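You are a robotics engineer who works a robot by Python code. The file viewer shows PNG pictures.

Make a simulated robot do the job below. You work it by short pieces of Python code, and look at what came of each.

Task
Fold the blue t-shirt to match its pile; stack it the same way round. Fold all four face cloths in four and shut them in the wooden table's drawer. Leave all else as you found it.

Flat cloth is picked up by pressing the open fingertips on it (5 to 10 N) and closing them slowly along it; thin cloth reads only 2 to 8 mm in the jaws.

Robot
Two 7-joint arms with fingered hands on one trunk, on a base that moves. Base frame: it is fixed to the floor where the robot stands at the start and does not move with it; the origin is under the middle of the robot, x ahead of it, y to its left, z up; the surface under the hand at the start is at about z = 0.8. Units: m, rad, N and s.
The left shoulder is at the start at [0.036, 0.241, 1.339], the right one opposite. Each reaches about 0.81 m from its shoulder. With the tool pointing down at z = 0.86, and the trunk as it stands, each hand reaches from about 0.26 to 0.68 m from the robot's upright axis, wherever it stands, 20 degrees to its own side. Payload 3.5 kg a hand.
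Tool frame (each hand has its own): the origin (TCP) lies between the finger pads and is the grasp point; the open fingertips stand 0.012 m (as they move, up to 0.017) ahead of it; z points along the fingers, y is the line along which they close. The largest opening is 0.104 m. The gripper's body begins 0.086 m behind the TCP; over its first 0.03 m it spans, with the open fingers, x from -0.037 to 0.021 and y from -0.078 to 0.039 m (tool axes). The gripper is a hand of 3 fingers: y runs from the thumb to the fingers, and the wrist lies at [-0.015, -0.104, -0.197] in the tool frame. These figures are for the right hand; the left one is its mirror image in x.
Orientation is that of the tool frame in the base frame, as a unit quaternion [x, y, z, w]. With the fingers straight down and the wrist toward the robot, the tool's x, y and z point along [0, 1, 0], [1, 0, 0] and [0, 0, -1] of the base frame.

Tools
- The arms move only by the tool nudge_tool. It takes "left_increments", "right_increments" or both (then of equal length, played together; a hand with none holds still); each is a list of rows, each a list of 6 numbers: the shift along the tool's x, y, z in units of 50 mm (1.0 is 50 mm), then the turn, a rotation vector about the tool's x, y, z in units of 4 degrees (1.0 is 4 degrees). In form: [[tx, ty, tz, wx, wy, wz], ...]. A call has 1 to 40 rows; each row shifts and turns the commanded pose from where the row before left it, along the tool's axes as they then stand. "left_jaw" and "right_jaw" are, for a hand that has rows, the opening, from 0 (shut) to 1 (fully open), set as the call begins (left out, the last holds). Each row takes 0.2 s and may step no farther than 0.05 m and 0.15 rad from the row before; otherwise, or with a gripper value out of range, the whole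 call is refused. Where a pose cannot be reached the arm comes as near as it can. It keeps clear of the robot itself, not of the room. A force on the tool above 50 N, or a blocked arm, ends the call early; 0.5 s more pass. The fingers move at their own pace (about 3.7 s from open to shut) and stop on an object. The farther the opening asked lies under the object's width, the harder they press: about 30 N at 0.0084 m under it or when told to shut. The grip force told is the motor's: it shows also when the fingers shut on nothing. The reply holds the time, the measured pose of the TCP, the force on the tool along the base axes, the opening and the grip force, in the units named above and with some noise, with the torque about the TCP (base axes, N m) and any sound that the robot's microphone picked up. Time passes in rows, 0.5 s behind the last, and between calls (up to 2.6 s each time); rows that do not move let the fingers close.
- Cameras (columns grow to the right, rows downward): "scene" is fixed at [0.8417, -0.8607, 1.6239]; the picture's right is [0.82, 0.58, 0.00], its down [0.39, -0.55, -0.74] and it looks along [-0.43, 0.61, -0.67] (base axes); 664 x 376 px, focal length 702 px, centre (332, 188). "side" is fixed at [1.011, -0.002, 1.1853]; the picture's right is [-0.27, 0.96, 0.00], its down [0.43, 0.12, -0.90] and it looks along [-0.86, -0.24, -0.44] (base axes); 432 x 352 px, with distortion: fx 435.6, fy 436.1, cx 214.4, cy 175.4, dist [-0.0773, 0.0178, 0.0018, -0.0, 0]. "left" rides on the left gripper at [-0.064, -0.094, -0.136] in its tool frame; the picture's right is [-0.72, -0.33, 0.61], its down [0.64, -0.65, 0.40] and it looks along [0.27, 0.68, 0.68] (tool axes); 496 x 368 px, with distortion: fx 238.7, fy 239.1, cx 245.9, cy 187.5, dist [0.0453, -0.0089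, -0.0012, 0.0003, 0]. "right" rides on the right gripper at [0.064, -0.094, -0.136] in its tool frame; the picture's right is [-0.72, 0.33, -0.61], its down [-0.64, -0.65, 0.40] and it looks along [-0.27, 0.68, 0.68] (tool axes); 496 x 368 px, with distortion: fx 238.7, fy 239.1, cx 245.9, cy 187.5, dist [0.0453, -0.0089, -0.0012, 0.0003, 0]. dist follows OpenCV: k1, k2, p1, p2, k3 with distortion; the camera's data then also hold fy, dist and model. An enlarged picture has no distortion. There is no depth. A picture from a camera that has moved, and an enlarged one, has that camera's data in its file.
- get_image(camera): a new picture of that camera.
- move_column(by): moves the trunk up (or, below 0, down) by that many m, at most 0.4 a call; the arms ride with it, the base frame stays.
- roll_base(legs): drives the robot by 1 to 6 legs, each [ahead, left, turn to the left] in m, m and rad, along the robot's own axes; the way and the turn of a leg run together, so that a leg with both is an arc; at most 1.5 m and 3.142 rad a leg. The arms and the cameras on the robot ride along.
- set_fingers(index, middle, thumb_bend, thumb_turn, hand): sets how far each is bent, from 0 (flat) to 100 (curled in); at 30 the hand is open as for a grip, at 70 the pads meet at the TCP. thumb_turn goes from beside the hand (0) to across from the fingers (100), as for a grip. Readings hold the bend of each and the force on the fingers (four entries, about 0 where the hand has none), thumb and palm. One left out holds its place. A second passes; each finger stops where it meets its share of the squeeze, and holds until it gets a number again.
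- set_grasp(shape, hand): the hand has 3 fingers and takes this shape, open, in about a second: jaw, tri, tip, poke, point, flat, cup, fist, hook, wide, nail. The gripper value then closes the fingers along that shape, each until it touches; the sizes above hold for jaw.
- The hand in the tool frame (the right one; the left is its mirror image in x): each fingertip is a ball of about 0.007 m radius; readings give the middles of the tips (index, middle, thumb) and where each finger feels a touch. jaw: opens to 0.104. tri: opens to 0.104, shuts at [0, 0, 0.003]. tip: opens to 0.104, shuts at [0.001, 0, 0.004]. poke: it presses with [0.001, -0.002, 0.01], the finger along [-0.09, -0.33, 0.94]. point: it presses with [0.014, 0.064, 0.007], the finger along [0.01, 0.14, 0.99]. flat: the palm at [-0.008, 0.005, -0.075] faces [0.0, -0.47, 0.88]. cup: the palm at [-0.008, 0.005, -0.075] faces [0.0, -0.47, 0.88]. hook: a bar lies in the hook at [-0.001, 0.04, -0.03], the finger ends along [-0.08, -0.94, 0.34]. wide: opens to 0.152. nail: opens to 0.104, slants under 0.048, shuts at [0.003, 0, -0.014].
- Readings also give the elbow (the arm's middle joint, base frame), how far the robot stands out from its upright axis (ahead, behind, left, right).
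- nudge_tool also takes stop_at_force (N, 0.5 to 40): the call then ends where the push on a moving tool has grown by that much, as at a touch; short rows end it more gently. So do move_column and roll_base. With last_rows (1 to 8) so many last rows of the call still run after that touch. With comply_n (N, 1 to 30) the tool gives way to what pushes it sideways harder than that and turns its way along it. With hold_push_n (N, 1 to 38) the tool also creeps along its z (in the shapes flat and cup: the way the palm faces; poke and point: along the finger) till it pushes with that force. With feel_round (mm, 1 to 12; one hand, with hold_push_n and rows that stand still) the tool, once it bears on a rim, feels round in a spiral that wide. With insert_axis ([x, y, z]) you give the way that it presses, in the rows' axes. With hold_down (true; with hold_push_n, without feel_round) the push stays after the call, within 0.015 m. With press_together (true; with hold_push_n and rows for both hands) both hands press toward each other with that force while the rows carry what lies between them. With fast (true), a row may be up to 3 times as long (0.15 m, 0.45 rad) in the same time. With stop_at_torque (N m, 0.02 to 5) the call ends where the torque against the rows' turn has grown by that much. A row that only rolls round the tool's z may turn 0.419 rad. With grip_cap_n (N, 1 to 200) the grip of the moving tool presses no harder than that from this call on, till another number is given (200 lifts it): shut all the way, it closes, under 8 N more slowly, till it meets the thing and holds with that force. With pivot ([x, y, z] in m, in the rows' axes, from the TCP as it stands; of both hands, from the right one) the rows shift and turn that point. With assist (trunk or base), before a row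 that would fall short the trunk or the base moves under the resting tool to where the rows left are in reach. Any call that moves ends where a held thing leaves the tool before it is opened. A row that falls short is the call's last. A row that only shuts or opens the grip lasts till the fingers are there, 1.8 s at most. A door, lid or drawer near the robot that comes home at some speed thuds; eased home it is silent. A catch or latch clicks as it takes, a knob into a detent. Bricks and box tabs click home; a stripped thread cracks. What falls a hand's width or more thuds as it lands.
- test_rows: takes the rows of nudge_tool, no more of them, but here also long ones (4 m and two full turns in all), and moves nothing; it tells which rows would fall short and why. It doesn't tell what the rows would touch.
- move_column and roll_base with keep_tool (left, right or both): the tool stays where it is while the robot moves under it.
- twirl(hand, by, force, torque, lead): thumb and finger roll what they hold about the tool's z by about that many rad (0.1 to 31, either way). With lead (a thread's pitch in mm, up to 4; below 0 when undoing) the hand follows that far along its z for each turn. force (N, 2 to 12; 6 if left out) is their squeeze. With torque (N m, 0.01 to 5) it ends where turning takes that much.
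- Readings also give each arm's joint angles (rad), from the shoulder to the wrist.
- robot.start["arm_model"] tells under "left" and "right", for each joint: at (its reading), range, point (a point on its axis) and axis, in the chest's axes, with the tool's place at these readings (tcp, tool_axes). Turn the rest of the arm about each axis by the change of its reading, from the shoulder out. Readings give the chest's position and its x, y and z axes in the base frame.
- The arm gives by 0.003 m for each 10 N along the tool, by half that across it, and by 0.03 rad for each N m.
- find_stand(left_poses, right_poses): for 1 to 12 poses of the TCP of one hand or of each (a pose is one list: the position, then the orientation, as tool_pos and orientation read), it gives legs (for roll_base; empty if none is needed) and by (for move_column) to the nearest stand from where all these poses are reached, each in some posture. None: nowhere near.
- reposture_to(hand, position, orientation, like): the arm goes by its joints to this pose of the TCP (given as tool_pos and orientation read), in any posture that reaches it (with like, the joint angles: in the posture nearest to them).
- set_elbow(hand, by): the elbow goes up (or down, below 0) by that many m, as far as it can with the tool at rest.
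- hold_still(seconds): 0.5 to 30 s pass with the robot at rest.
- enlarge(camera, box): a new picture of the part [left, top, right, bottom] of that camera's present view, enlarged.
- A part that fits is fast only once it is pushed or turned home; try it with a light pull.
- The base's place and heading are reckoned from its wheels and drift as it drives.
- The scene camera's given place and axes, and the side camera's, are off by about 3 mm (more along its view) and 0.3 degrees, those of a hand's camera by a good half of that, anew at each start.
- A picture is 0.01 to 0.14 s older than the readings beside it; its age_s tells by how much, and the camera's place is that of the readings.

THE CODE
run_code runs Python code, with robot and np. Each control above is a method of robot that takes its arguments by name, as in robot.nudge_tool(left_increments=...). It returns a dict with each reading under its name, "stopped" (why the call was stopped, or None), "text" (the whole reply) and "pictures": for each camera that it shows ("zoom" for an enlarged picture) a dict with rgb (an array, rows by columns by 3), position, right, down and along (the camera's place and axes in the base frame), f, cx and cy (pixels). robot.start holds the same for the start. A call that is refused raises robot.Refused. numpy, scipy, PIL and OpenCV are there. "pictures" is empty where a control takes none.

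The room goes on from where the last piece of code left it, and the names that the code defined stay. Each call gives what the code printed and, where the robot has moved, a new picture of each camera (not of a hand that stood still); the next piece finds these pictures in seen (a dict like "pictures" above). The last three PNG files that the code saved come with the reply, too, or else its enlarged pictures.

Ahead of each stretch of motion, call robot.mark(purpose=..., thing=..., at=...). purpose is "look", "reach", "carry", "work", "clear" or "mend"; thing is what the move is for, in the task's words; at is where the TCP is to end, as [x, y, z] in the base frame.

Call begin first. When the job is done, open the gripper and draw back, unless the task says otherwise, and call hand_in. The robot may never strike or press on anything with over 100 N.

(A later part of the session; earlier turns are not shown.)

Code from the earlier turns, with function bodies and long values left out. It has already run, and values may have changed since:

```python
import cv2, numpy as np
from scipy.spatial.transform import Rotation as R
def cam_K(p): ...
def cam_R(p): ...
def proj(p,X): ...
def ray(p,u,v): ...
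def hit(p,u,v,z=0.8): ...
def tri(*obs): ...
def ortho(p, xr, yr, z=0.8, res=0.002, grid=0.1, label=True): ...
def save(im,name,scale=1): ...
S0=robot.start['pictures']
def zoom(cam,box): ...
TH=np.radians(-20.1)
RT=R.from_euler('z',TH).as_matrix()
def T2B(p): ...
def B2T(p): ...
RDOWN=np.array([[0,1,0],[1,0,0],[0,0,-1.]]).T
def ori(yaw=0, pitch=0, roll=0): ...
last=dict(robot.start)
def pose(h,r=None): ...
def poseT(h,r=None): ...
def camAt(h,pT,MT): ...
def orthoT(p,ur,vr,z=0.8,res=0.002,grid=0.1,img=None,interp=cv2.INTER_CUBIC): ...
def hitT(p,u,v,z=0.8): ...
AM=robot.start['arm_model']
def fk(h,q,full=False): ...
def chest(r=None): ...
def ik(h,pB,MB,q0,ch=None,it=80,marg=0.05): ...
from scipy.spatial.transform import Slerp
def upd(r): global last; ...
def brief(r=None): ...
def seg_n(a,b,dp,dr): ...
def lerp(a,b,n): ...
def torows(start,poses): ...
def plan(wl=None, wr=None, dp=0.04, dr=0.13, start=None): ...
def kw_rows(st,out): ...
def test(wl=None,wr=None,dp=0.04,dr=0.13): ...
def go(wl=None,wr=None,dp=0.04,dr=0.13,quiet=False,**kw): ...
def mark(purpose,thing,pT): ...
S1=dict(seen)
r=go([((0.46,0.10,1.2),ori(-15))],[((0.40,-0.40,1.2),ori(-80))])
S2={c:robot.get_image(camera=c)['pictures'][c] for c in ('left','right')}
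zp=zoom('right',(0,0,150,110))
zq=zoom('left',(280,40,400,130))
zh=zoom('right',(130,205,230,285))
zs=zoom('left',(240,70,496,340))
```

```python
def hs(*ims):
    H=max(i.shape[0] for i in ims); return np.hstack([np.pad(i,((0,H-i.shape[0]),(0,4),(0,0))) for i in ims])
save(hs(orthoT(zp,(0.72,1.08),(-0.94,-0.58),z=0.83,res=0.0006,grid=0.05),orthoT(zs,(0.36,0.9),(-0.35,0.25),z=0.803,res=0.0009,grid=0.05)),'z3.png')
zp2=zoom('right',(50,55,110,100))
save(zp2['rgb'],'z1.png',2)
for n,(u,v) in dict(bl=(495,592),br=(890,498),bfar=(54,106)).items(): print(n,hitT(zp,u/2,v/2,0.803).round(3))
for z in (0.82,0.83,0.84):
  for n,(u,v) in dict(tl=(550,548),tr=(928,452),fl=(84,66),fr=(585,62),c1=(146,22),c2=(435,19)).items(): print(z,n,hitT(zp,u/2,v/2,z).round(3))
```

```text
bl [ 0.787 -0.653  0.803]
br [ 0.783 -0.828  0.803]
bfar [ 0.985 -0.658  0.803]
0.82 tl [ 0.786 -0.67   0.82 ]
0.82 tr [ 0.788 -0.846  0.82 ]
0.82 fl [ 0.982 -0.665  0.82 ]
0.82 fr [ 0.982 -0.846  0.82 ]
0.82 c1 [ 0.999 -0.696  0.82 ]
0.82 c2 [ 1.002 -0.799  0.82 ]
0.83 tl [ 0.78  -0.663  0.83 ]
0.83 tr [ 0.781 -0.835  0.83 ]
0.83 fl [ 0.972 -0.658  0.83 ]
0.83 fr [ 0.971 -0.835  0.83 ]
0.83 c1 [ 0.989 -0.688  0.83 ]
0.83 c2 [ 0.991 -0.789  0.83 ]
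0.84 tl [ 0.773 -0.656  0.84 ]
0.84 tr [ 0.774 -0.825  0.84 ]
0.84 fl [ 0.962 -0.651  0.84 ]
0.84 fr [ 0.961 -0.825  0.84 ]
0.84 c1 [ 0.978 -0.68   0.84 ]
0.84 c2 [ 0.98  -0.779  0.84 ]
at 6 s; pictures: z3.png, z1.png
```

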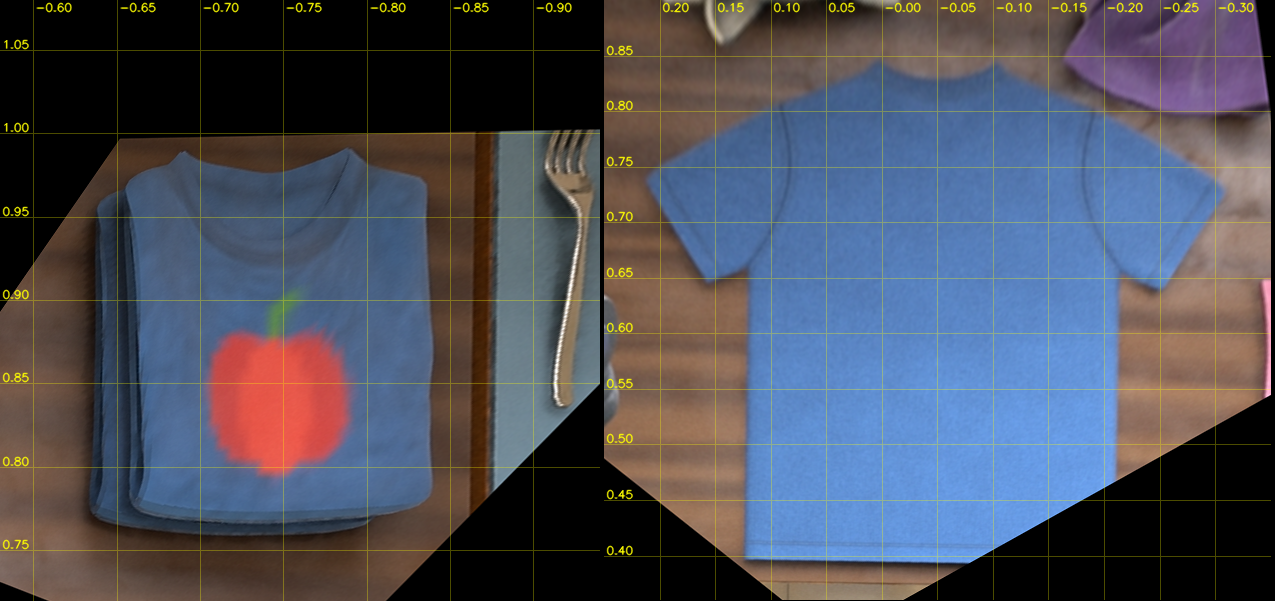

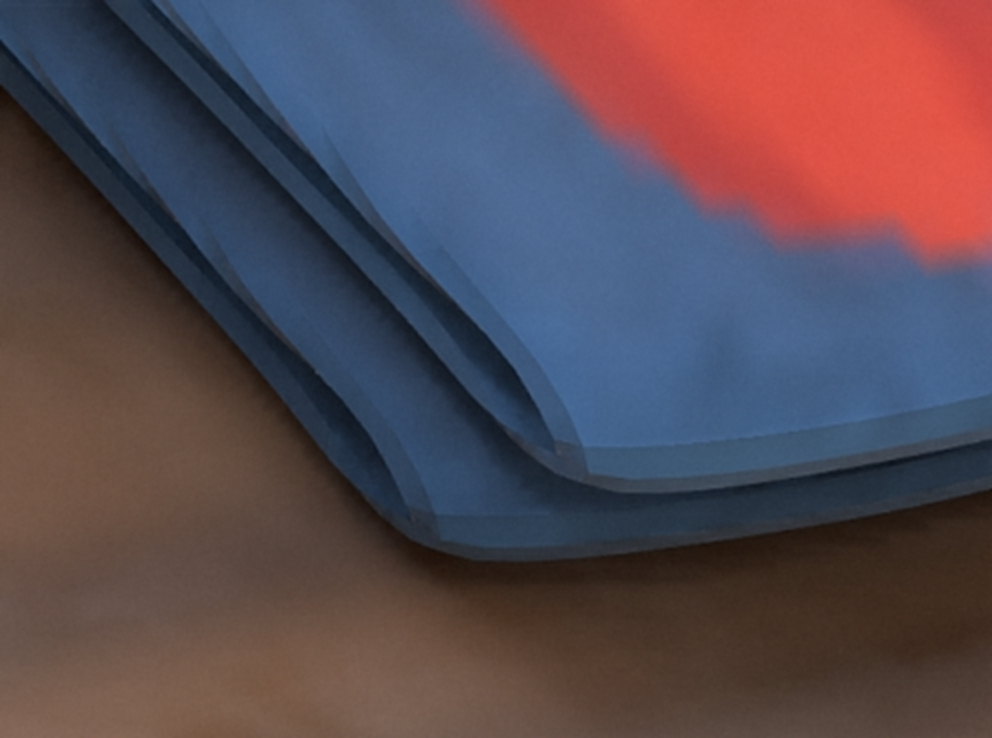

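```python
import time
za=zoom('scene',(225,230,335,292)); zb=zoom('side',(270,200,342,258)); zc=zoom('scene',(500,240,610,302))
save(hs(za['rgb'],zb['rgb'],zc['rgb']),'z1.png')
s1=robot.get_image(camera='scene')['pictures']['scene']; s2=robot.get_image(camera='side')['pictures']['side']
# draw guide lines of robot-front planes
def drawT(p,pts,col=(255,0,0),im=None,sc=2):
    if im is None: im=cv2.resize(p['rgb'],None,fx=sc,fy=sc,interpolation=cv2.INTER_CUBIC)
    uv=(proj(p,[T2B(x) for x in pts])+0.5)*sc-0.5
    for u,v in uv: cv2.circle(im,(int(round(u)),int(round(v))),2,col,-1)
    return im
save(hs(cv2.resize(s1['rgb'][:,:420],None,fx=2,fy=2),cv2.resize(s2['rgb'][:,180:],None,fx=2,fy=2)),'z2.png')
```

```text
at 6 s; pictures: z1.png, z2.png
```

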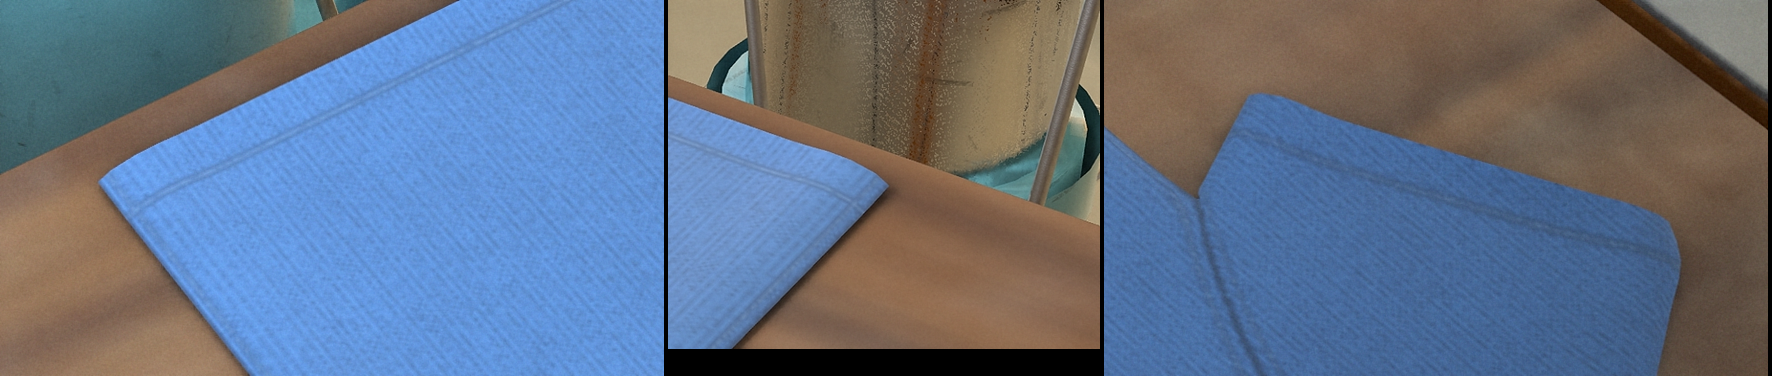

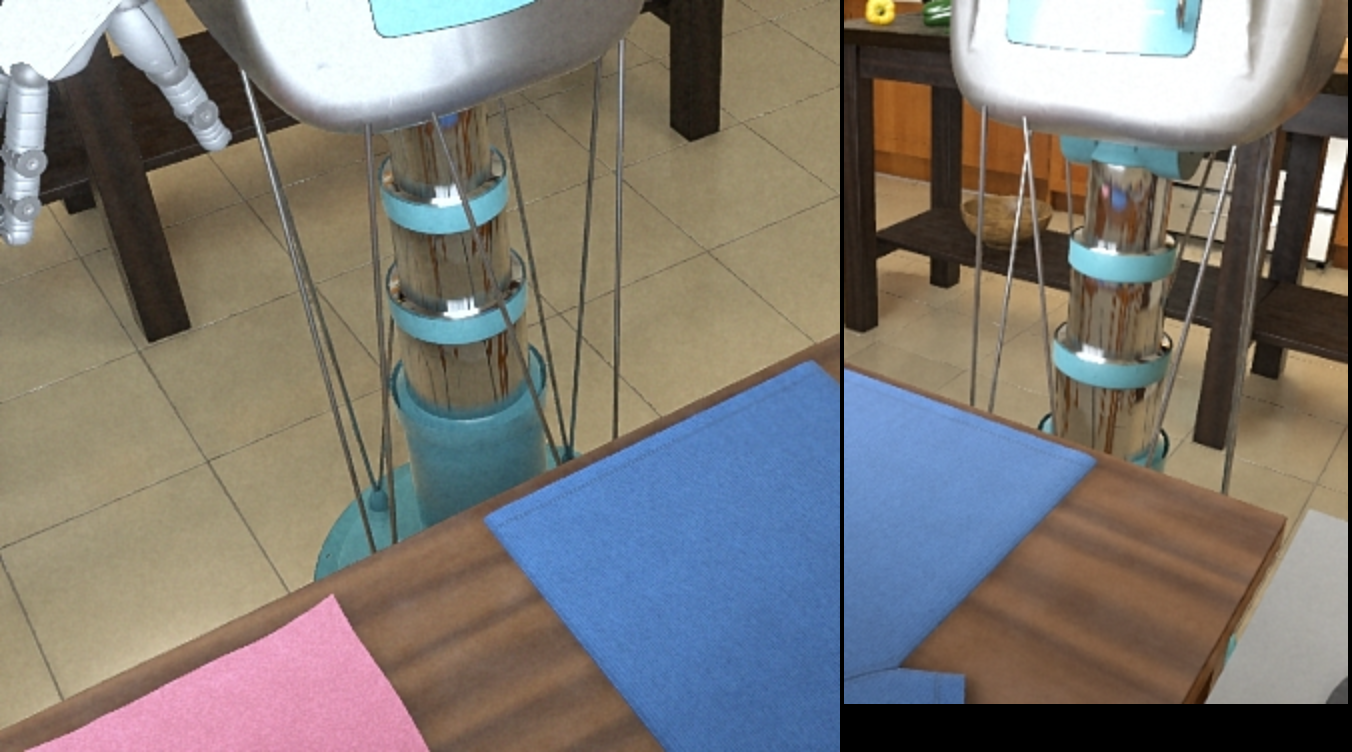

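```python
brief()
# strut planes: intersect view planes of scene and side
def lineplane(p,a,b):
    n=np.cross(ray(p,*a),ray(p,*b)); return n/np.linalg.norm(n), p['position']
def strut(a1,b1,a2,b2,z):
    n1,o1=lineplane(s1,a1,b1); n2,o2=lineplane(s2,a2,b2)
    A=np.array([n1,n2,[0,0,1]]); return B2T(np.linalg.solve(A,[n1@o1,n2@o2,z]))
f=lambda u,v:((u-844)/2+180,v/2)
for z in (0.7,0.8,1.0):
    print('front right strut',strut((435/2,117/2),(553/2,455/2),f(1026,120),f(1050,410),z).round(3),'front left',strut((598/2,62/2),(572/2,450/2),f(1215,150),f(1170,445),z).round(3))
print('base T',B2T([last['robot x, y, heading'][0],last['robot x, y, heading'][1],0]))
for h in ('left','right'):
    P=np.array(AM[h]['point']); print(h,np.linalg.norm(P[3]-P[1]),np.linalg.norm(P[5]-P[3]), np.array(AM[h]['tool_axes'])@np.array(AM[h]['axis'][6]), np.array(AM[h]['tool_axes'])@(P[5]-AM[h]['tcp']))
def chestAt(U,V,hd,z=1.34,pitch=0.045):
    Mz=R.from_euler('z',TH+np.radians(hd)).as_matrix()
    return T2B([U,V,0])+Mz@np.array([0.02,0,z]), Mz@R.from_euler('y',pitch).as_matrix()
rng=np.random.default_rng(0)
def margin(h,q):
    rg=np.array(AM[h]['range']); return np.minimum(q-rg[:,0],rg[:,1]-q)
def best_ik(h,pT,MT,ch,n=10,seeds=None):
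    rg=np.array(AM[h]['range']); out=[]
    ss=list(seeds or [])+[np.array(AM[h]['at'])]+[np.clip(np.array(AM[h]['at'])+rng.normal(0,0.9,7),rg[:,0]+.2,rg[:,1]-.2) for _ in range(n)]
    for s in ss:
        q,e=ik(h,T2B(pT),RT@MT,s,ch,it=50)
        if e<1e-3:
            m=margin(h,q); m[3]=min(m[3],(q[3]-0.35)); 
            _,_,pts,_=fk(h,q,True); el=B2T(ch[0]+ch[1]@pts[3])
            out.append((float(m.min()),q,el))
    out.sort(key=lambda x:-x[0]); return out
t0=time.time()
for (U,V,hd,z) in [(0.12,-0.046,0,1.34),(0.15,-0.046,0,1.24),(0.15,0.05,0,1.24),(0.15,0.2,-20,1.24)]:
    ch=chestAt(U,V,hd,z); print('stand',U,V,hd,z)
    for h,p,o in [('left',(0.71,0.165,0.81),ori(-80)),('left',(0.71,-0.07,0.82),ori(-90,-30)),('right',(0.42,0.096,0.81),ori(90)),('right',(0.42,0.0,0.82),ori(90,30))]:
        o_=best_ik(h,np.array(p),o,ch,n=5)
        print('  ',h,p,(round(o_[0][0],2),o_[0][1].round(2),o_[0][2].round(2)) if o_ else None)
print(time.time()-t0)
```

```text
t=5.6 stop=None base=[-0.0074, -0.0308, -0.356] chest=[0.0102, -0.0353, 1.3411]
 left T=[0.4601 0.0998 1.1995] ypr=[-14.9   0.2  -0.2] F=[0.7, -1.0, -0.8] w=0.1036 g=0.1 q=[1.129, 0.572, -0.773, 2.124, 0.871, -1.826, 0.831]
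 right T=[ 0.4001 -0.4     1.2003] ypr=[-80.3  -0.2  -0.2] F=[0.1, -0.3, -0.2] w=0.1037 g=0.1 q=[2.028, 1.063, -1.855, 2.121, 1.326, -2.014, 2.323]
front right strut [ 0.149 -0.041  0.7  ] front left [0.067 0.084 0.7  ]
front right strut [ 0.145 -0.059  0.8  ] front left [0.078 0.087 0.8  ]
front right strut [ 0.138 -0.095  1.   ] front left [0.1   0.094 1.   ]
base T [ 0.00363542 -0.03146718  0.        ]
left 0.3029978547778845 0.2798784378975987 [ 4.7750000e-05 -6.0182611e-01 -7.9859929e-01] [ 0.01510501 -0.10444735 -0.19730977]
right 0.302974553386914 0.2798690586685138 [-4.4180000e-05  6.0188234e-01  7.9860460e-01] [-0.01510582 -0.10444562 -0.1972171 ]
stand 0.12 -0.046 0 1.34
   left (0.71, 0.165, 0.81) None
   left (0.71, -0.07, 0.82) None
   right (0.42, 0.096, 0.81) (0.36, array([ 0.52, -0.04, -1.23,  1.19,  0.79, -0.85, -0.61]), array([ 0.31, -0.25,  1.08]))
   right (0.42, 0.0, 0.82) (0.8, array([ 0.45,  0.4 , -1.23,  1.31,  2.06, -0.57, -1.75]), array([ 0.28, -0.38,  1.08]))
stand 0.15 -0.046 0 1.24
   left (0.71, 0.165, 0.81) (0.25, array([ 0.98,  0.33, -0.72,  0.6 ,  1.42, -1.25, -1.48]), array([0.44, 0.27, 1.08]))
   left (0.71, -0.07, 0.82) None
   right (0.42, 0.096, 0.81) (0.39, array([ 0.43, -0.01, -1.1 ,  1.64,  0.61, -1.22, -0.42]), array([ 0.32, -0.26,  0.96]))
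   right (0.42, 0.0, 0.82) (0.68, array([ 0.41,  0.57, -1.17,  1.83,  1.51, -0.54, -1.07]), array([ 0.3 , -0.43,  0.99]))
stand 0.15 0.05 0 1.24
   left (0.71, 0.165, 0.81) (0.32, array([ 1.05,  0.25, -1.09,  0.67,  1.62, -1.06, -1.28]), array([0.45, 0.34, 1.09]))
   left (0.71, -0.07, 0.82) None
   right (0.42, 0.096, 0.81) (0.61, array([ 0.27,  0.21, -0.91,  1.91,  0.68, -1.32, -0.58]), array([ 0.28, -0.23,  0.95]))
   right (0.42, 0.0, 0.82) (0.63, array([ 0.01,  0.58, -0.56,  1.89,  1.57, -0.97, -1.34]), array([ 0.2 , -0.34,  0.98]))
stand 0.15 0.2 -20 1.24
   left (0.71, 0.165, 0.81) (0.83, array([ 0.74,  0.43, -0.73,  1.18,  1.16, -1.04, -0.76]), array([0.49, 0.45, 1.04]))
   left (0.71, -0.07, 0.82) None
   right (0.42, 0.096, 0.81) (0.71, array([ 0.52,  0.39, -1.03,  1.81,  1.11, -1.3 , -0.9 ]), array([ 0.21, -0.18,  0.99]))
   right (0.42, 0.0, 0.82) (0.69, array([ 0.65,  0.71, -1.15,  1.46,  2.17, -1.13, -1.76]), array([ 0.19, -0.26,  1.04]))
1.677833080291748
at 6 s; pictures: none, as the robot has not moved
```

```python
def tilt(M,fwd=0,left=0):
    # lean the finger direction toward +U (fwd) and +V (left), degrees
    return R.from_rotvec(np.radians([left,-fwd,0])).as_matrix()@M
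def wrist(h,p,M): return np.array(p)+M@np.array([0.015 if h=='left' else -0.015,-0.1044,-0.1973])
def reach(h,p,M,ch):
    sh=B2T(ch[0]+ch[1]@np.array(AM[h]['point'][1])); return np.linalg.norm(wrist(h,p,M)-sh)
keys=[('left',(0.71,0.165,0.81),ori(-70)),('left',(0.71,-0.08,0.82),tilt(ori(-80,-25),10)),('right',(0.42,0.096,0.81),ori(90)),('right',(0.42,0.0,0.82),ori(90,30))]
res=[]
for U in (0.15,0.19):
 for V in (-0.046,0.05,0.15,0.25):
  for hd in (0,-20,-35):
   for z in (1.28,1.20):
    ch=chestAt(U,V,hd,z); rs=[reach(h,p,o,ch) for h,p,o in keys]
    if max(rs)>0.57: continue
    ms=[]
    for h,p,o in keys:
        o_=best_ik(h,np.array(p),o,ch,n=3); ms.append(o_[0][0] if o_ else -1)
    res.append((min(ms),U,V,hd,z,np.round(ms,2),np.round(rs,3)))
for x in sorted(res,key=lambda x:-x[0])[:25]: print(x)
def quat(MT): return [float(x) for x in R.from_matrix(RT@MT).as_quat()]
def P7(p,M): return [float(x) for x in T2B(p)]+quat(M)
print(robot.find_stand(left_poses=[P7(p,o) for h,p,o in keys if h=='left'],right_poses=[P7(p,o) for h,p,o in keys if h=='right'])['text'])
```

```text
(0.5064806060751784, 0.19, 0.15, -35, 1.2, array([0.61, 0.64, 0.51, 0.64]), array([0.384, 0.531, 0.404, 0.452]))
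(0.45893167110138333, 0.15, 0.15, -35, 1.2, array([0.77, 0.46, 0.49, 0.62]), array([0.418, 0.556, 0.439, 0.484]))
(0.4582629411537117, 0.19, 0.05, -20, 1.28, array([1.03, 0.46, 0.46, 0.86]), array([0.466, 0.552, 0.437, 0.447]))
(0.4330118412212514, 0.19, 0.05, -20, 1.2, array([0.8 , 0.54, 0.43, 0.64]), array([0.424, 0.522, 0.392, 0.39 ]))
(0.4170878370904503, 0.19, 0.15, -35, 1.28, array([0.83, 0.42, 0.51, 0.65]), array([0.429, 0.56 , 0.448, 0.503]))
(0.39196457005906354, 0.15, 0.05, -20, 1.2, array([0.99, 0.44, 0.39, 0.78]), array([0.46 , 0.552, 0.422, 0.42 ]))
(0.335054793468633, 0.19, -0.046, 0, 1.2, array([0.91, 0.34, 0.44, 0.44]), array([0.502, 0.547, 0.395, 0.345]))
(0.27615217555429394, 0.19, 0.05, -35, 1.28, array([0.82, 0.92, 0.28, 0.6 ]), array([0.428, 0.495, 0.472, 0.489]))
(0.2524992472632519, 0.19, 0.05, -35, 1.2, array([0.6 , 0.74, 0.25, 0.65]), array([0.382, 0.462, 0.431, 0.437]))
(0.24127661497474642, 0.15, 0.05, -35, 1.2, array([0.77, 0.66, 0.24, 0.55]), array([0.417, 0.491, 0.464, 0.47 ]))
(0.22251981006162583, 0.19, -0.046, -20, 1.28, array([1.07, 0.71, 0.22, 0.67]), array([0.477, 0.5  , 0.484, 0.457]))
(0.183342506656709, 0.15, 0.05, -35, 1.28, array([0.99, 0.77, 0.18, 0.49]), array([0.459, 0.522, 0.502, 0.518]))
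(0.17087196378857003, 0.15, -0.046, -20, 1.2, array([1.06, 0.8 , 0.17, 0.71]), array([0.472, 0.5  , 0.472, 0.431]))
(0.15656565731435576, 0.19, -0.046, -20, 1.2, array([0.87, 0.82, 0.16, 0.69]), array([0.436, 0.468, 0.445, 0.401]))
(0.1179349230502783, 0.15, -0.046, -20, 1.28, array([0.86, 0.7 , 0.12, 0.62]), array([0.509, 0.531, 0.509, 0.484]))
(-1, 0.15, -0.046, -35, 1.28, array([ 1.07,  0.74, -1.  ,  0.32]), array([0.478, 0.475, 0.541, 0.524]))
(-1, 0.15, -0.046, -35, 1.2, array([ 0.62,  0.7 , -1.  ,  0.39]), array([0.438, 0.441, 0.505, 0.475]))
(-1, 0.19, -0.046, -35, 1.28, array([ 0.62,  0.69, -1.  ,  0.44]), array([0.448, 0.446, 0.513, 0.494]))
(-1, 0.19, -0.046, -35, 1.2, array([ 0.71,  0.43, -1.  ,  0.47]), array([0.405, 0.409, 0.475, 0.443]))
legs: [[0.15, -0.075, 0.0], [0.0, 0.0, -0.262]]
by: -0.2
at 6 s; pictures: scene, side
```

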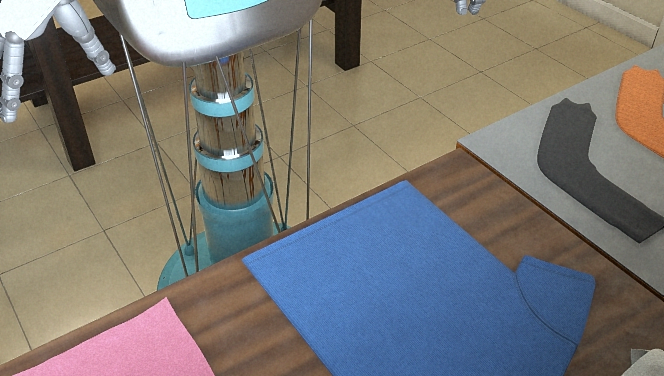

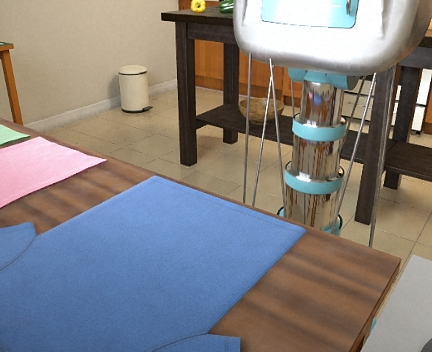

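```python
print('legs',hitT(S0['left'],377,294,0).round(3),hitT(S0['left'],357,302,0).round(3),hitT(S1['left'],345,330,0).round(3),hitT(S1['left'],331,346,0).round(3))
print('right legs',hitT(S1['right'],152,258,0).round(3),hitT(S1['right'],186,352,0).round(3))
def baseT(r=None):
    x,y,h=(r or last)['robot x, y, heading']; p=B2T([x,y,0]); return p[0],p[1],np.degrees(h-TH)
def leg_to(U,V,hd,frm=None):
    # one leg (an arc) that ends at the given stand
    u,v,h=frm or baseT(); d=R.from_euler('z',-h,degrees=True).apply([U-u,V-v,0])[:2]; a=np.radians(hd-h)
    if abs(a)>1e-4:
        A=np.array([[np.sin(a),-(1-np.cos(a))],[1-np.cos(a),np.sin(a)]])/a; d=np.linalg.solve(A,d)
    return [round(float(d[0]),4),round(float(d[1]),4),round(float(a),4)]
print(baseT(),leg_to(0.175,0.02,-20))
```

```text
legs [0.411 0.22  0.   ] [0.393 0.301 0.   ] [0.421 0.219 0.   ] [0.399 0.303 0.   ]
right legs [ 0.618 -0.514  0.   ] [ 0.394 -0.846  0.   ]
(np.float64(0.0036354211277361283), np.float64(-0.0314671847044506), np.float64(-0.2972975066573031)) [0.1604, 0.0813, -0.3439]
at 6 s; pictures: none, as the robot has not moved
```

```python
mark('reach','the blue t-shirt, left sleeve and hem corner',(0.71,0.165,0.86))
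r=upd(robot.roll_base(legs=[leg_to(0.175,0.02,-20)])); brief(); print(baseT(), r['stands out'])
r=upd(robot.move_column(by=-0.09)); brief(); print(r['chest axes'],r['trunk travel left (down, up)'],r['stands out'])
test([((0.66,0.15,1.0),ori(-55)),((0.707,0.163,0.87),ori(-70))],[((0.46,-0.15,1.0),ori(10)),((0.425,0.096,0.87),ori(90))])
```

```text
t=7.7 stop=None base=[0.173, -0.0406, -0.706] chest=[0.1846, -0.0498, 1.3411]
 left T=[ 0.6463 -0.0128  1.2004] ypr=[-35.1  -0.1  -0. ] F=[-0.3, -0.5, 0.0] w=0.1036 g=0.1 q=[1.127, 0.572, -0.773, 2.129, 0.867, -1.827, 0.833]
 right T=[ 0.4183 -0.4612  1.2005] ypr=[-100.3   -0.2   -0.2] F=[-0.3, -0.2, -0.2] w=0.1037 g=0.1 q=[2.026, 1.065, -1.854, 2.121, 1.325, -2.014, 2.323]
(np.float64(0.17641588921256068), np.float64(0.021325900528266387), np.float64(-20.350820336236115)) [0.53, 0.24, 0.46, 0.56]
t=9.4 stop=None base=[0.1732, -0.0406, -0.706] chest=[0.1985, -0.0611, 1.2519]
 left T=[ 0.6471 -0.0124  1.1109] ypr=[-35.1  -0.1  -0. ] F=[-0.1, 0.4, 0.0] w=0.1036 g=0.0 q=[1.091, 0.511, -0.668, 2.199, 0.815, -1.939, 0.803]
 right T=[ 0.4184 -0.4614  1.1113] ypr=[-100.3   -0.2   -0.2] F=[0.3, -0.5, 0.2] w=0.1037 g=0.1 q=[2.143, 1.094, -1.913, 2.192, 1.358, -2.009, 2.361]
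[[0.7564, -0.6475, -0.0933], [0.6503, 0.7597, -0.0001], [0.0709, -0.0606, 0.9956]] [-0.345, 0.409] [0.53, 0.24, 0.45, 0.56]
right hand would fall short: row 6, 7, 8, 10 (row 6: joint 4 at its end (1 is at the shoulder); short by 0.017 m and 0.105 rad; another posture of the arm reaches the last pose; with assist the robot looks for a place from which the rows are in reach)
left fingertips at the last pose, as now bent (base frame): [[0.713, -0.148, 0.866], [0.73, -0.149, 0.865], [0.72, -0.031, 0.867]]
right fingertips at the last pose, as now bent (base frame): [[0.448, 0.001, 0.866], [0.464, -0.004, 0.865], [0.413, -0.111, 0.867]]
at 9 s; pictures: scene, right, left, side
```

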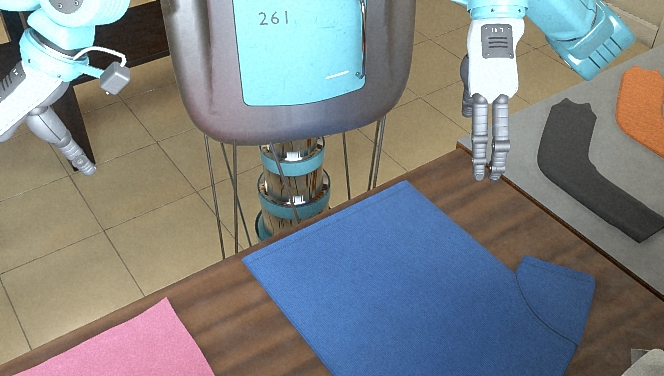

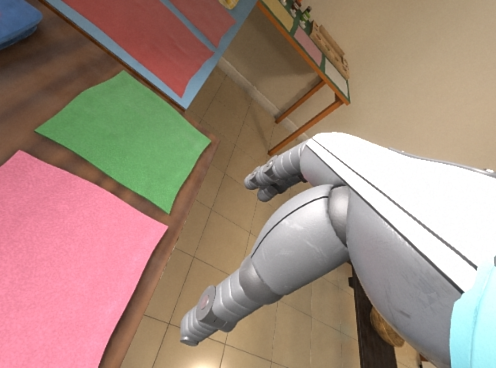

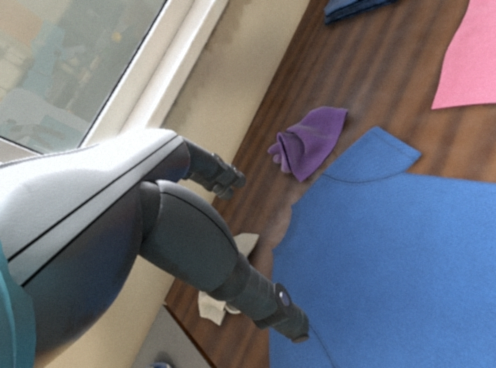

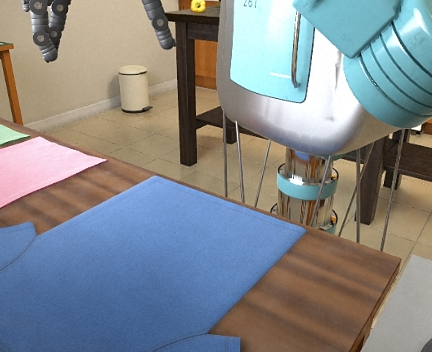

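```python
WL=[((0.68,0.08,1.02),ori(-50)),((0.70,0.14,0.93),ori(-62)),((0.707,0.163,0.86),ori(-70))]
WR=[((0.56,-0.33,1.0),ori(-35)),((0.54,-0.05,0.93),ori(40)),((0.425,0.096,0.86),ori(90))]
test(WL,WR)
test(WL+[((0.707,0.163,0.81),ori(-70)),((0.707,0.05,0.90),ori(-80)),((0.71,-0.08,0.82),tilt(ori(-85,-35),5)),((0.71,-0.13,0.87),None)],WR+[((0.425,0.096,0.81),None),((0.425,0.05,0.85),None),((0.425,0.0,0.82),ori(90,35)),((0.425,-0.05,0.87),None)],dp=0.1,dr=0.3)
```

```text
every row is in reach
left fingertips at the last pose, as now bent (base frame): [[0.714, -0.148, 0.856], [0.731, -0.149, 0.855], [0.72, -0.031, 0.857]]
right fingertips at the last pose, as now bent (base frame): [[0.448, 0.0, 0.855], [0.464, -0.005, 0.854], [0.413, -0.112, 0.856]]
every row is in reach
left fingertips at the last pose, as now bent (base frame): [[0.607, -0.41, 0.833], [0.623, -0.414, 0.833], [0.632, -0.317, 0.901]]
right fingertips at the last pose, as now bent (base frame): [[0.394, -0.145, 0.9], [0.41, -0.15, 0.9], [0.366, -0.238, 0.833]]
at 9 s; pictures: scene, side
```

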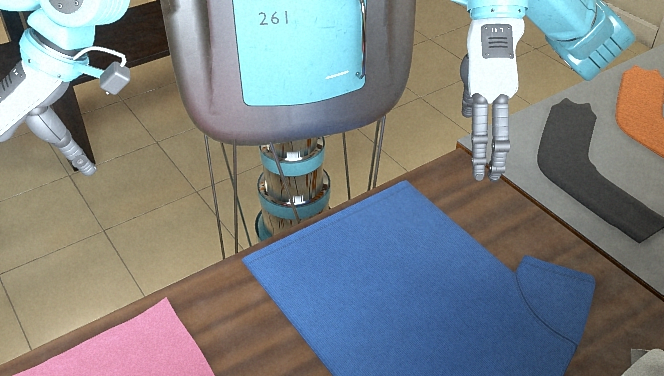

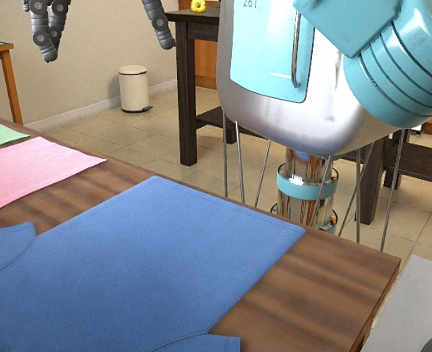

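```python
from scipy.interpolate import PchipInterpolator, CubicSpline
from scipy.spatial.transform import RotationSpline
def splan(wl=None,wr=None,dp=0.04,dr=0.13,ease=True,start=None):
    W={h:w for h,w in (('left',wl),('right',wr)) if w}
    st={h:(start[h] if start else poseT(h)) for h in W}; K={}
    for h in W:
        L=[st[h]]
        for p,M in W[h]: L.append((np.array(p,float),M if M is not None else L[-1][1]))
        K[h]=L
    n=len(next(iter(K.values())))
    d=[max(1e-3,max(max(np.linalg.norm(K[h][i+1][0]-K[h][i][0])/dp,np.linalg.norm(R.from_matrix(K[h][i][1].T@K[h][i+1][1]).as_rotvec())/dr) for h in K)) for i in range(n-1)]
    t=np.r_[0,np.cumsum(d)]; F={}
    for h in K:
        P=np.array([k[0] for k in K[h]]); Rs=R.from_matrix(np.array([k[1] for k in K[h]]))
        F[h]=(PchipInterpolator(t,P,axis=0), Slerp(t,Rs))
    N=max(1,int(np.ceil(t[-1])))
    while True:
        if ease and N>=4:
            w=np.ones(N); w[0]=w[-1]=0.5; s=np.cumsum(w)/w.sum()*t[-1]
        else: s=np.arange(1,N+1)/N*t[-1]
        s=np.minimum(s,t[-1])
        out={h:[(F[h][0](x),F[h][1](x).as_matrix()) for x in s] for h in K}
        ok=True
        for h in K:
            rows=np.array(torows(st[h],out[h]))
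            if np.linalg.norm(rows[:,:3],axis=1).max()*0.05>min(0.0495,dp*1.15) or np.linalg.norm(rows[:,3:],axis=1).max()*np.radians(4)>min(0.148,dr*1.15): ok=False
        if ok: return st,out
        N+=1
def stest(wl=None,wr=None,dp=0.04,dr=0.13,start=None):
    st,out=splan(wl,wr,dp,dr); r=robot.test_rows(**kw_rows(st,out)); t=r['text'].split('\n'); print(len(next(iter(out.values()))),'rows:',[x for x in t if 'fingertips' not in x]); return 'every row is in reach' in r['text']
def sgo(wl=None,wr=None,dp=0.04,dr=0.13,quiet=False,check=True,**kw):
    st,out=splan(wl,wr,dp,dr); k=kw_rows(st,out)
    if check:
        t=robot.test_rows(**k)['text']
        if 'every row is in reach' not in t: raise RuntimeError(t)
    r=upd(robot.nudge_tool(**k,**kw))
    if not quiet: brief()
    return r
def tipsT(h,r=None):
    p,M=poseT(h,r); return p+np.array((r or last)[h+'_fingertips'])@M.T
def pic(c): return robot.get_image(camera=c)['pictures'][c]
def zoomAt(c,pT,half=0.06,minpx=None):
    p=pic(c); u,v=proj(p,[T2B(pT)])[0]; H,Wd=p['rgb'].shape[:2]
    d=np.linalg.norm(T2B(pT)-p['position']); hh=max(half*p['f']/d,H/12); hw=hh*Wd/H
    hh=min(hh,H/2); hw=min(hw,Wd/2)
    u=np.clip(u,hw,Wd-hw); v=np.clip(v,hh,H-hh)
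    return zoom(c,[int(round(x)) for x in (u-hw,v-hh,u+hw,v+hh)])
r=sgo(WL,WR,left_jaw=0.36,right_jaw=0.36)
for h in ('left','right'): print(h,last[h+'_fingertips'],last[h+'_bend'],tipsT(h).round(3))
za=zoomAt('scene',(0.707,0.163,0.83)); zb=zoomAt('scene',(0.425,0.096,0.83))
save(np.vstack([drawT(za,tipsT('left'),sc=1.5),drawT(zb,tipsT('right'),sc=1.5)]),'z1.png')
pl,pr=pic('left'),pic('right')
save(hs(orthoT(pl,(0.6,0.85),(0.0,0.25),z=0.803,res=0.0005,grid=0.05),orthoT(pr,(0.35,0.6),(0.0,0.25),z=0.803,res=0.0005,grid=0.05),orthoT(pic('scene'),(0.35,0.85),(0.0,0.25),z=0.803,res=0.001,grid=0.05)),'o.png')
```

```text
t=15.0 stop=None base=[0.1732, -0.0406, -0.706] chest=[0.1987, -0.0614, 1.2516]
 left T=[0.7069 0.1628 0.859 ] ypr=[-69.9   0.   -0.2] F=[-0.5, -0.3, 0.5] w=0.0356 g=0.2 q=[0.442, 1.058, -0.611, 1.712, 1.408, -0.88, -0.588]
 right T=[0.4264 0.0966 0.8586] ypr=[90.2  0.1 -0.1] F=[0.2, -0.5, -0.5] w=0.0363 g=0.1 q=[1.396, -0.103, -2.016, 1.752, 1.159, -0.585, 0.082]
left [[-0.0056, 0.0263, 0.0044], [0.0113, 0.0259, 0.004], [0.0002, -0.0252, 0.0026]] [56.0, 56.0, 56.0, 100.0] [[0.711 0.136 0.855]
 [0.726 0.142 0.855]
 [0.698 0.187 0.856]]
right [[0.0056, 0.0263, 0.0044], [-0.0115, 0.0264, 0.0045], [0.0001, -0.0265, 0.0028]] [55.0, 56.0, 56.0, 100.0] [[0.421 0.123 0.854]
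 [0.438 0.123 0.854]
 [0.426 0.07  0.856]]
at 15 s; pictures: scene, right, left, side, z1.png, o.png
```

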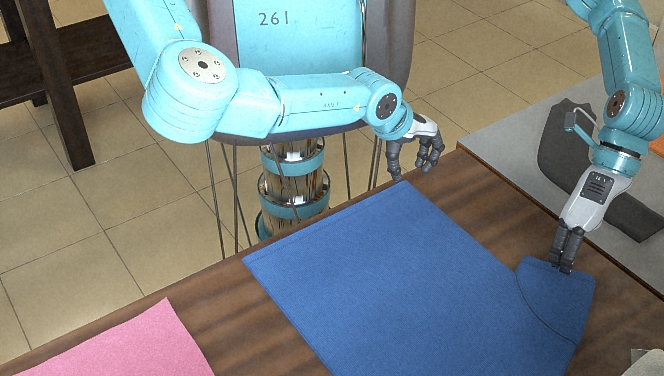

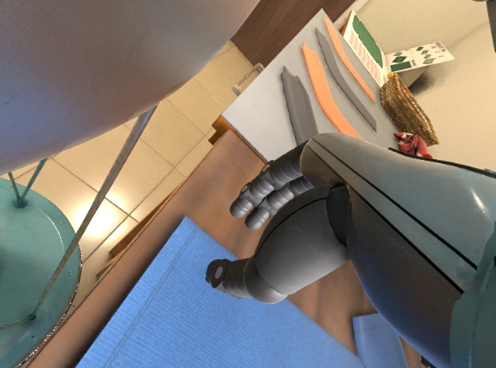

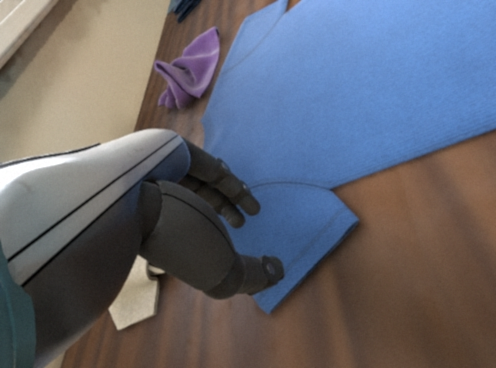

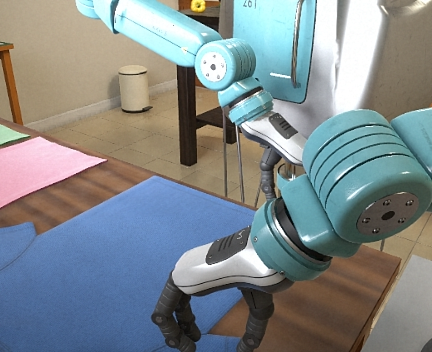

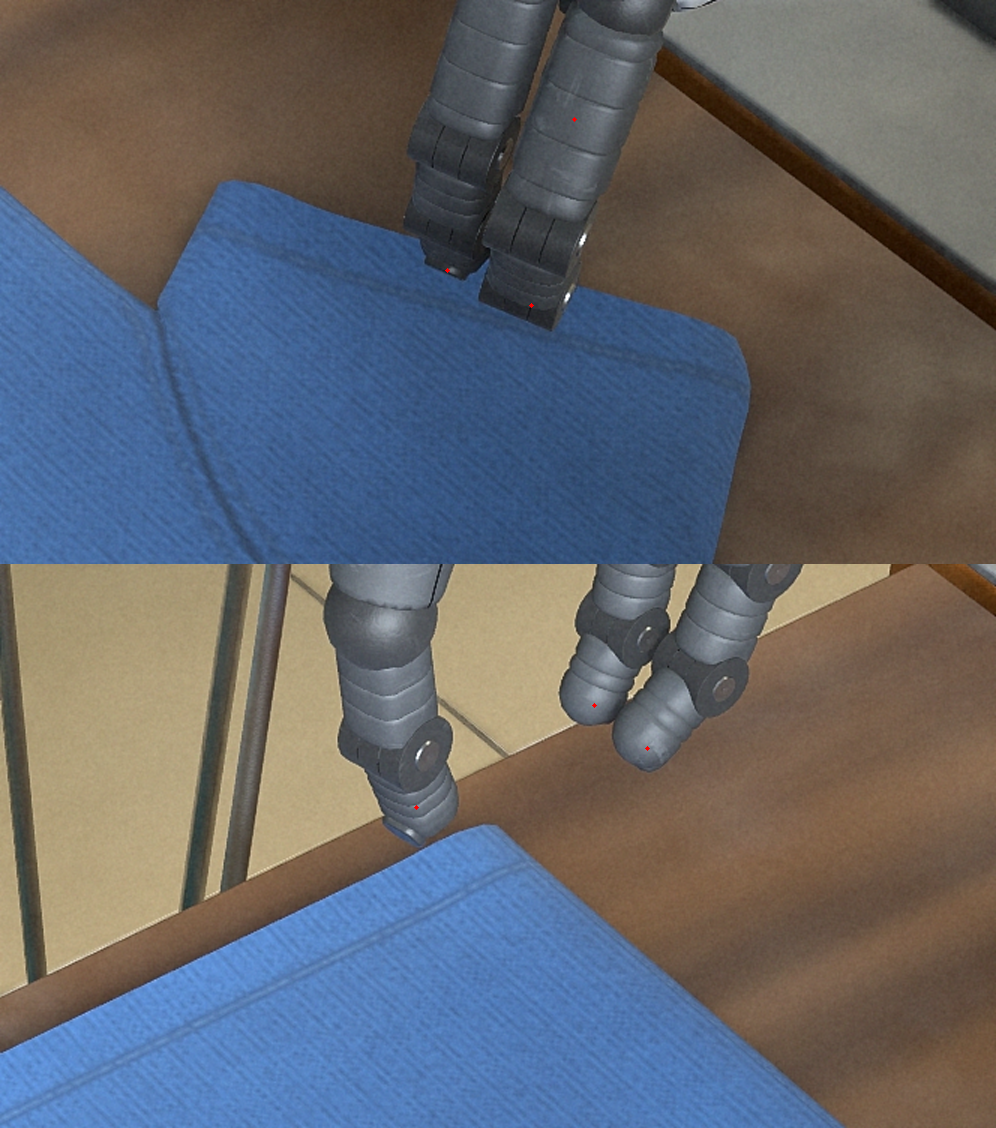

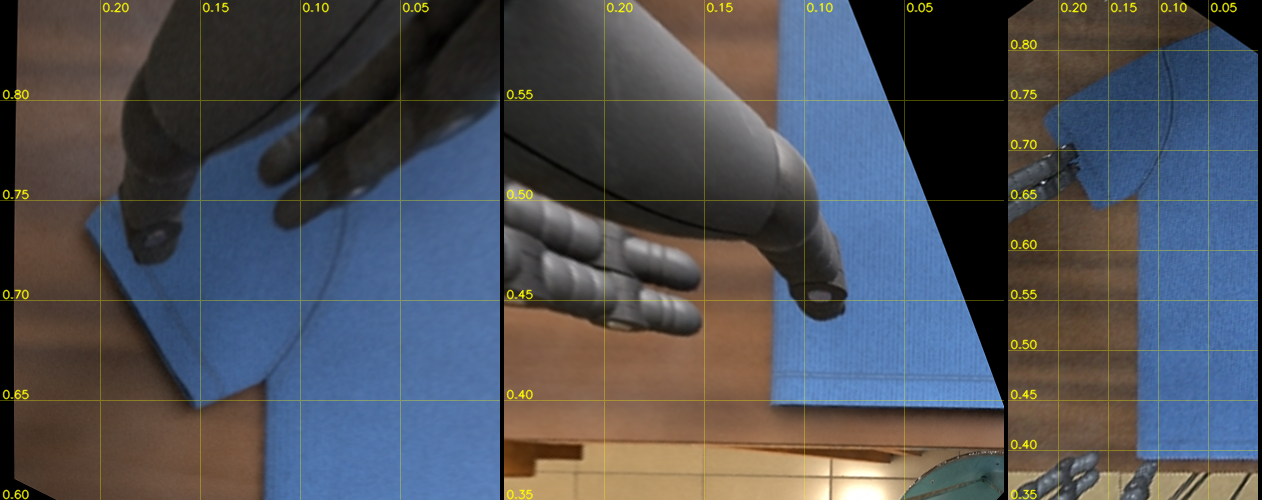

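```python
Z6=[0,0,0,0,0,0]
def still(hands,n,**kw):
    k={h+'_increments':[Z6]*n for h in hands}; r=upd(robot.nudge_tool(**k,**kw)); return r
def fing():
    for h in ('left','right'): print('  ',h,'bend',last[h+'_bend'],'ff',last[h+'_finger forces'],'tips',tipsT(h).round(4).tolist())
mark('reach','the blue t-shirt, left sleeve and hem corner',(0.7035,0.163,0.812))
sgo([((0.7035,0.163,0.819),ori(-70))],[((0.42,0.095,0.819),ori(90))],dp=0.015,left_jaw=0.32,right_jaw=0.32)
r=still(('left','right'),8,hold_push_n=7); brief(); fing(); print(r['text'][:600])
za=zoomAt('side',(0.707,0.163,0.81),0.04); zb=zoomAt('scene',(0.425,0.096,0.81),0.04)
zl=zoomAt('left',poseT('left')[0],0.045); zr=zoomAt('right',poseT('right')[0],0.045)
save(np.vstack([hs(za['rgb'],zb['rgb'])[:349,:1000],hs(zl['rgb'],zr['rgb'])[:,:1000]]),'z1.png')
```

```text
t=16.1 stop=None base=[0.1732, -0.0406, -0.706] chest=[0.199, -0.0615, 1.2509]
 left T=[0.704  0.1632 0.8197] ypr=[-70.4   0.3   0.2] F=[0.1, 0.2, -0.1] w=0.0340 g=0.0 q=[0.41, 1.0, -0.641, 1.632, 1.386, -0.824, -0.665]
 right T=[0.4201 0.0944 0.8185] ypr=[89.6  0.1  0.1] F=[0.2, -0.4, 0.4] w=0.0337 g=0.1 q=[1.168, -0.042, -1.934, 1.682, 1.058, -0.686, -0.056]
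t=18.3 stop=None base=[0.1732, -0.0406, -0.706] chest=[0.1979, -0.0616, 1.251]
 left T=[0.7043 0.1618 0.8126] ypr=[-70.2  -0.5   0.3] F=[-1.8, -0.3, 7.1] w=0.0335 g=0.0 q=[0.4, 0.986, -0.641, 1.607, 1.396, -0.803, -0.696]
 right T=[0.4196 0.0947 0.8129] ypr=[89.6  0.3 -0.1] F=[-0.2, -1.5, 7.0] w=0.0333 g=0.0 q=[1.157, -0.047, -1.941, 1.665, 1.054, -0.681, -0.063]
   left bend [58.0, 58.0, 57.0, 100.0] ff [0.0, 0.0, 0.0, 0.0, 0.0, 0.0] tips [[0.7064, 0.1379, 0.8081], [0.7225, 0.144, 0.8082], [0.6966, 0.1841, 0.8097]]
   right bend [57.0, 57.0, 58.0, 100.0] ff [0.0, 0.0, 0.0, 0.0, 0.0, 0.0] tips [[0.4137, 0.1189, 0.809], [0.4298, 0.119, 0.8092], [0.419, 0.0701, 0.8104]]
time: 18.3
left_tool_pos: [0.717, -0.0901, 0.8126]
left_orientation: [1.0, -0.003, 0.003, 0.004]
left_force: [-1.8, -0.3, 7.1]
left_mean force: [-0.85, -0.2, 4.62]
left_ft_torque: [-0.16, -0.08, 0.01]
left_gripper_width: 0.0335
left_grasp_force: 0.0
left_shape: jaw
left_bend: [58.0, 58.0, 57.0, 100.0]
left_finger forces: [0.0, 0.0, 0.0, 0.0, 0.0, 0.0]
left_fingertips: [[-0.0061, 0.0232, 0.0046], [0.0111, 0.0229, 0.0046], [0.0003, -0.0236, 0.0027]]
left_joint angles: [0.4, 0.986, -0.641, 1.607, 1.396, -0.803, -0.696]
left_elbow: [0.586, 0.242, 1.083]
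right_tool_pos: [0.4266, -0.0553, 0.8129]
ri
at 18 s; pictures: scene, right, left, side, z1.png
```

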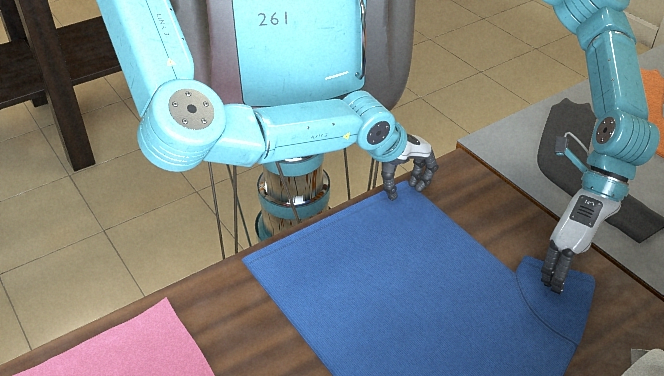

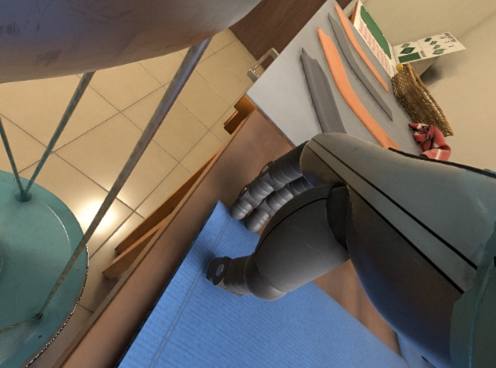

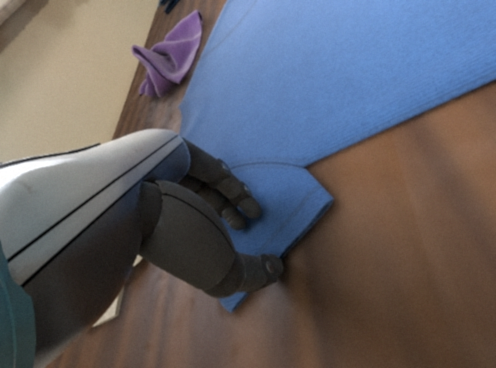

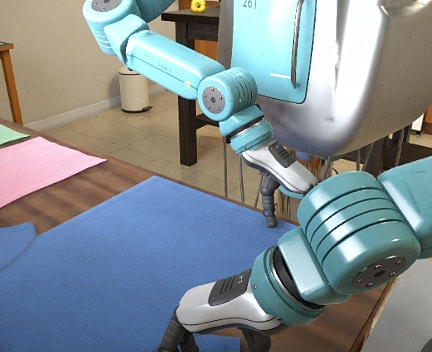

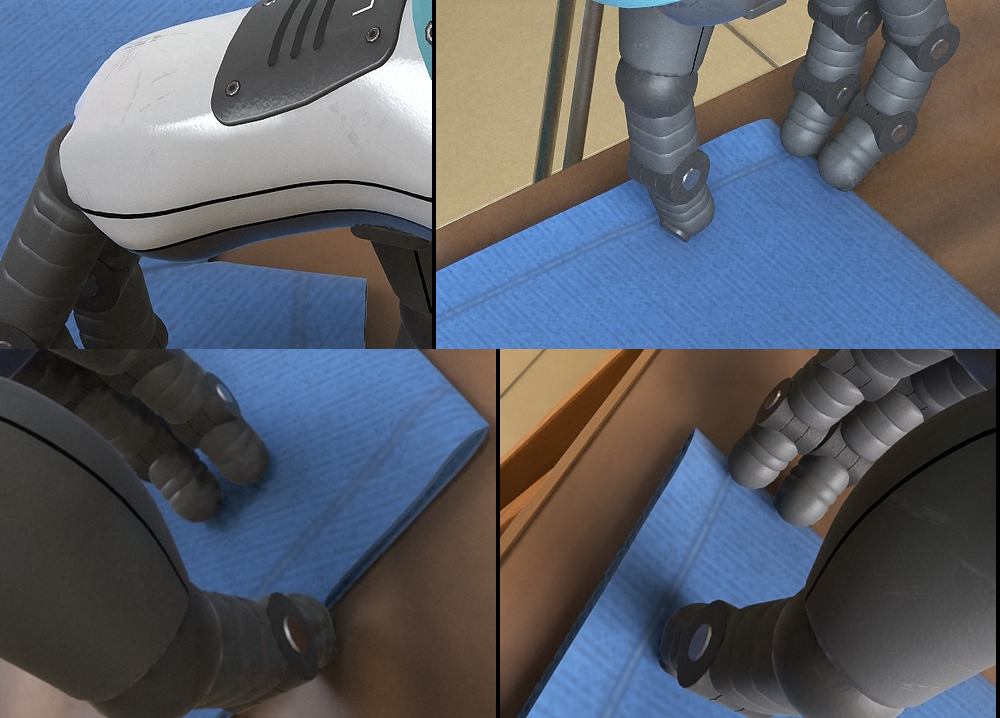

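```python
mark('work','pinch the blue t-shirt',poseT('left')[0])
r=still(('left','right'),9,hold_push_n=7,left_jaw=0.0,right_jaw=0.0); brief(); fing()
def views(ptL=None,ptR=None,half=0.05,name='z1.png',fixed='scene'):
    a=poseT('left')[0] if ptL is None else ptL; b=poseT('right')[0] if ptR is None else ptR
    top=hs(zoomAt('left',a,half)['rgb'],zoomAt('right',b,half)['rgb'])
    if fixed:
        bot=hs(zoomAt(fixed,a,half)['rgb'],zoomAt(fixed,b,half)['rgb'])
        Wd=max(top.shape[1],bot.shape[1]); pad=lambda i:np.pad(i,((0,0),(0,Wd-i.shape[1]),(0,0)))
        top=np.vstack([pad(top),pad(bot)])
    save(top,name)
views()
```

```text
t=22.4 stop=None base=[0.1732, -0.0406, -0.706] chest=[0.1981, -0.0616, 1.251]
 left T=[0.7051 0.1624 0.8133] ypr=[-70.2  -0.1   0.5] F=[0.2, -0.6, 7.0] w=0.0000 g=30.4 q=[0.405, 0.986, -0.641, 1.607, 1.389, -0.808, -0.688]
 right T=[0.419  0.0951 0.8124] ypr=[89.6  0.1 -0. ] F=[-1.0, -0.9, 6.7] w=0.0000 g=29.9 q=[1.154, -0.045, -1.941, 1.665, 1.052, -0.677, -0.065]
   left bend [70.0, 70.0, 70.0, 100.0] ff [0.0, 0.0, 0.0, 0.0, 0.0, 0.0] tips [[0.7012, 0.1534, 0.8095], [0.714, 0.1606, 0.8095], [0.7039, 0.1683, 0.8093]]
   right bend [71.0, 72.0, 67.0, 100.0] ff [0.1, 0.1, 0.0, 0.1, 0.0, 0.1] tips [[0.4131, 0.0952, 0.8101], [0.4314, 0.0939, 0.8102], [0.4214, 0.084, 0.8091]]
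at 22 s; pictures: scene, right, left, side, z1.png
```

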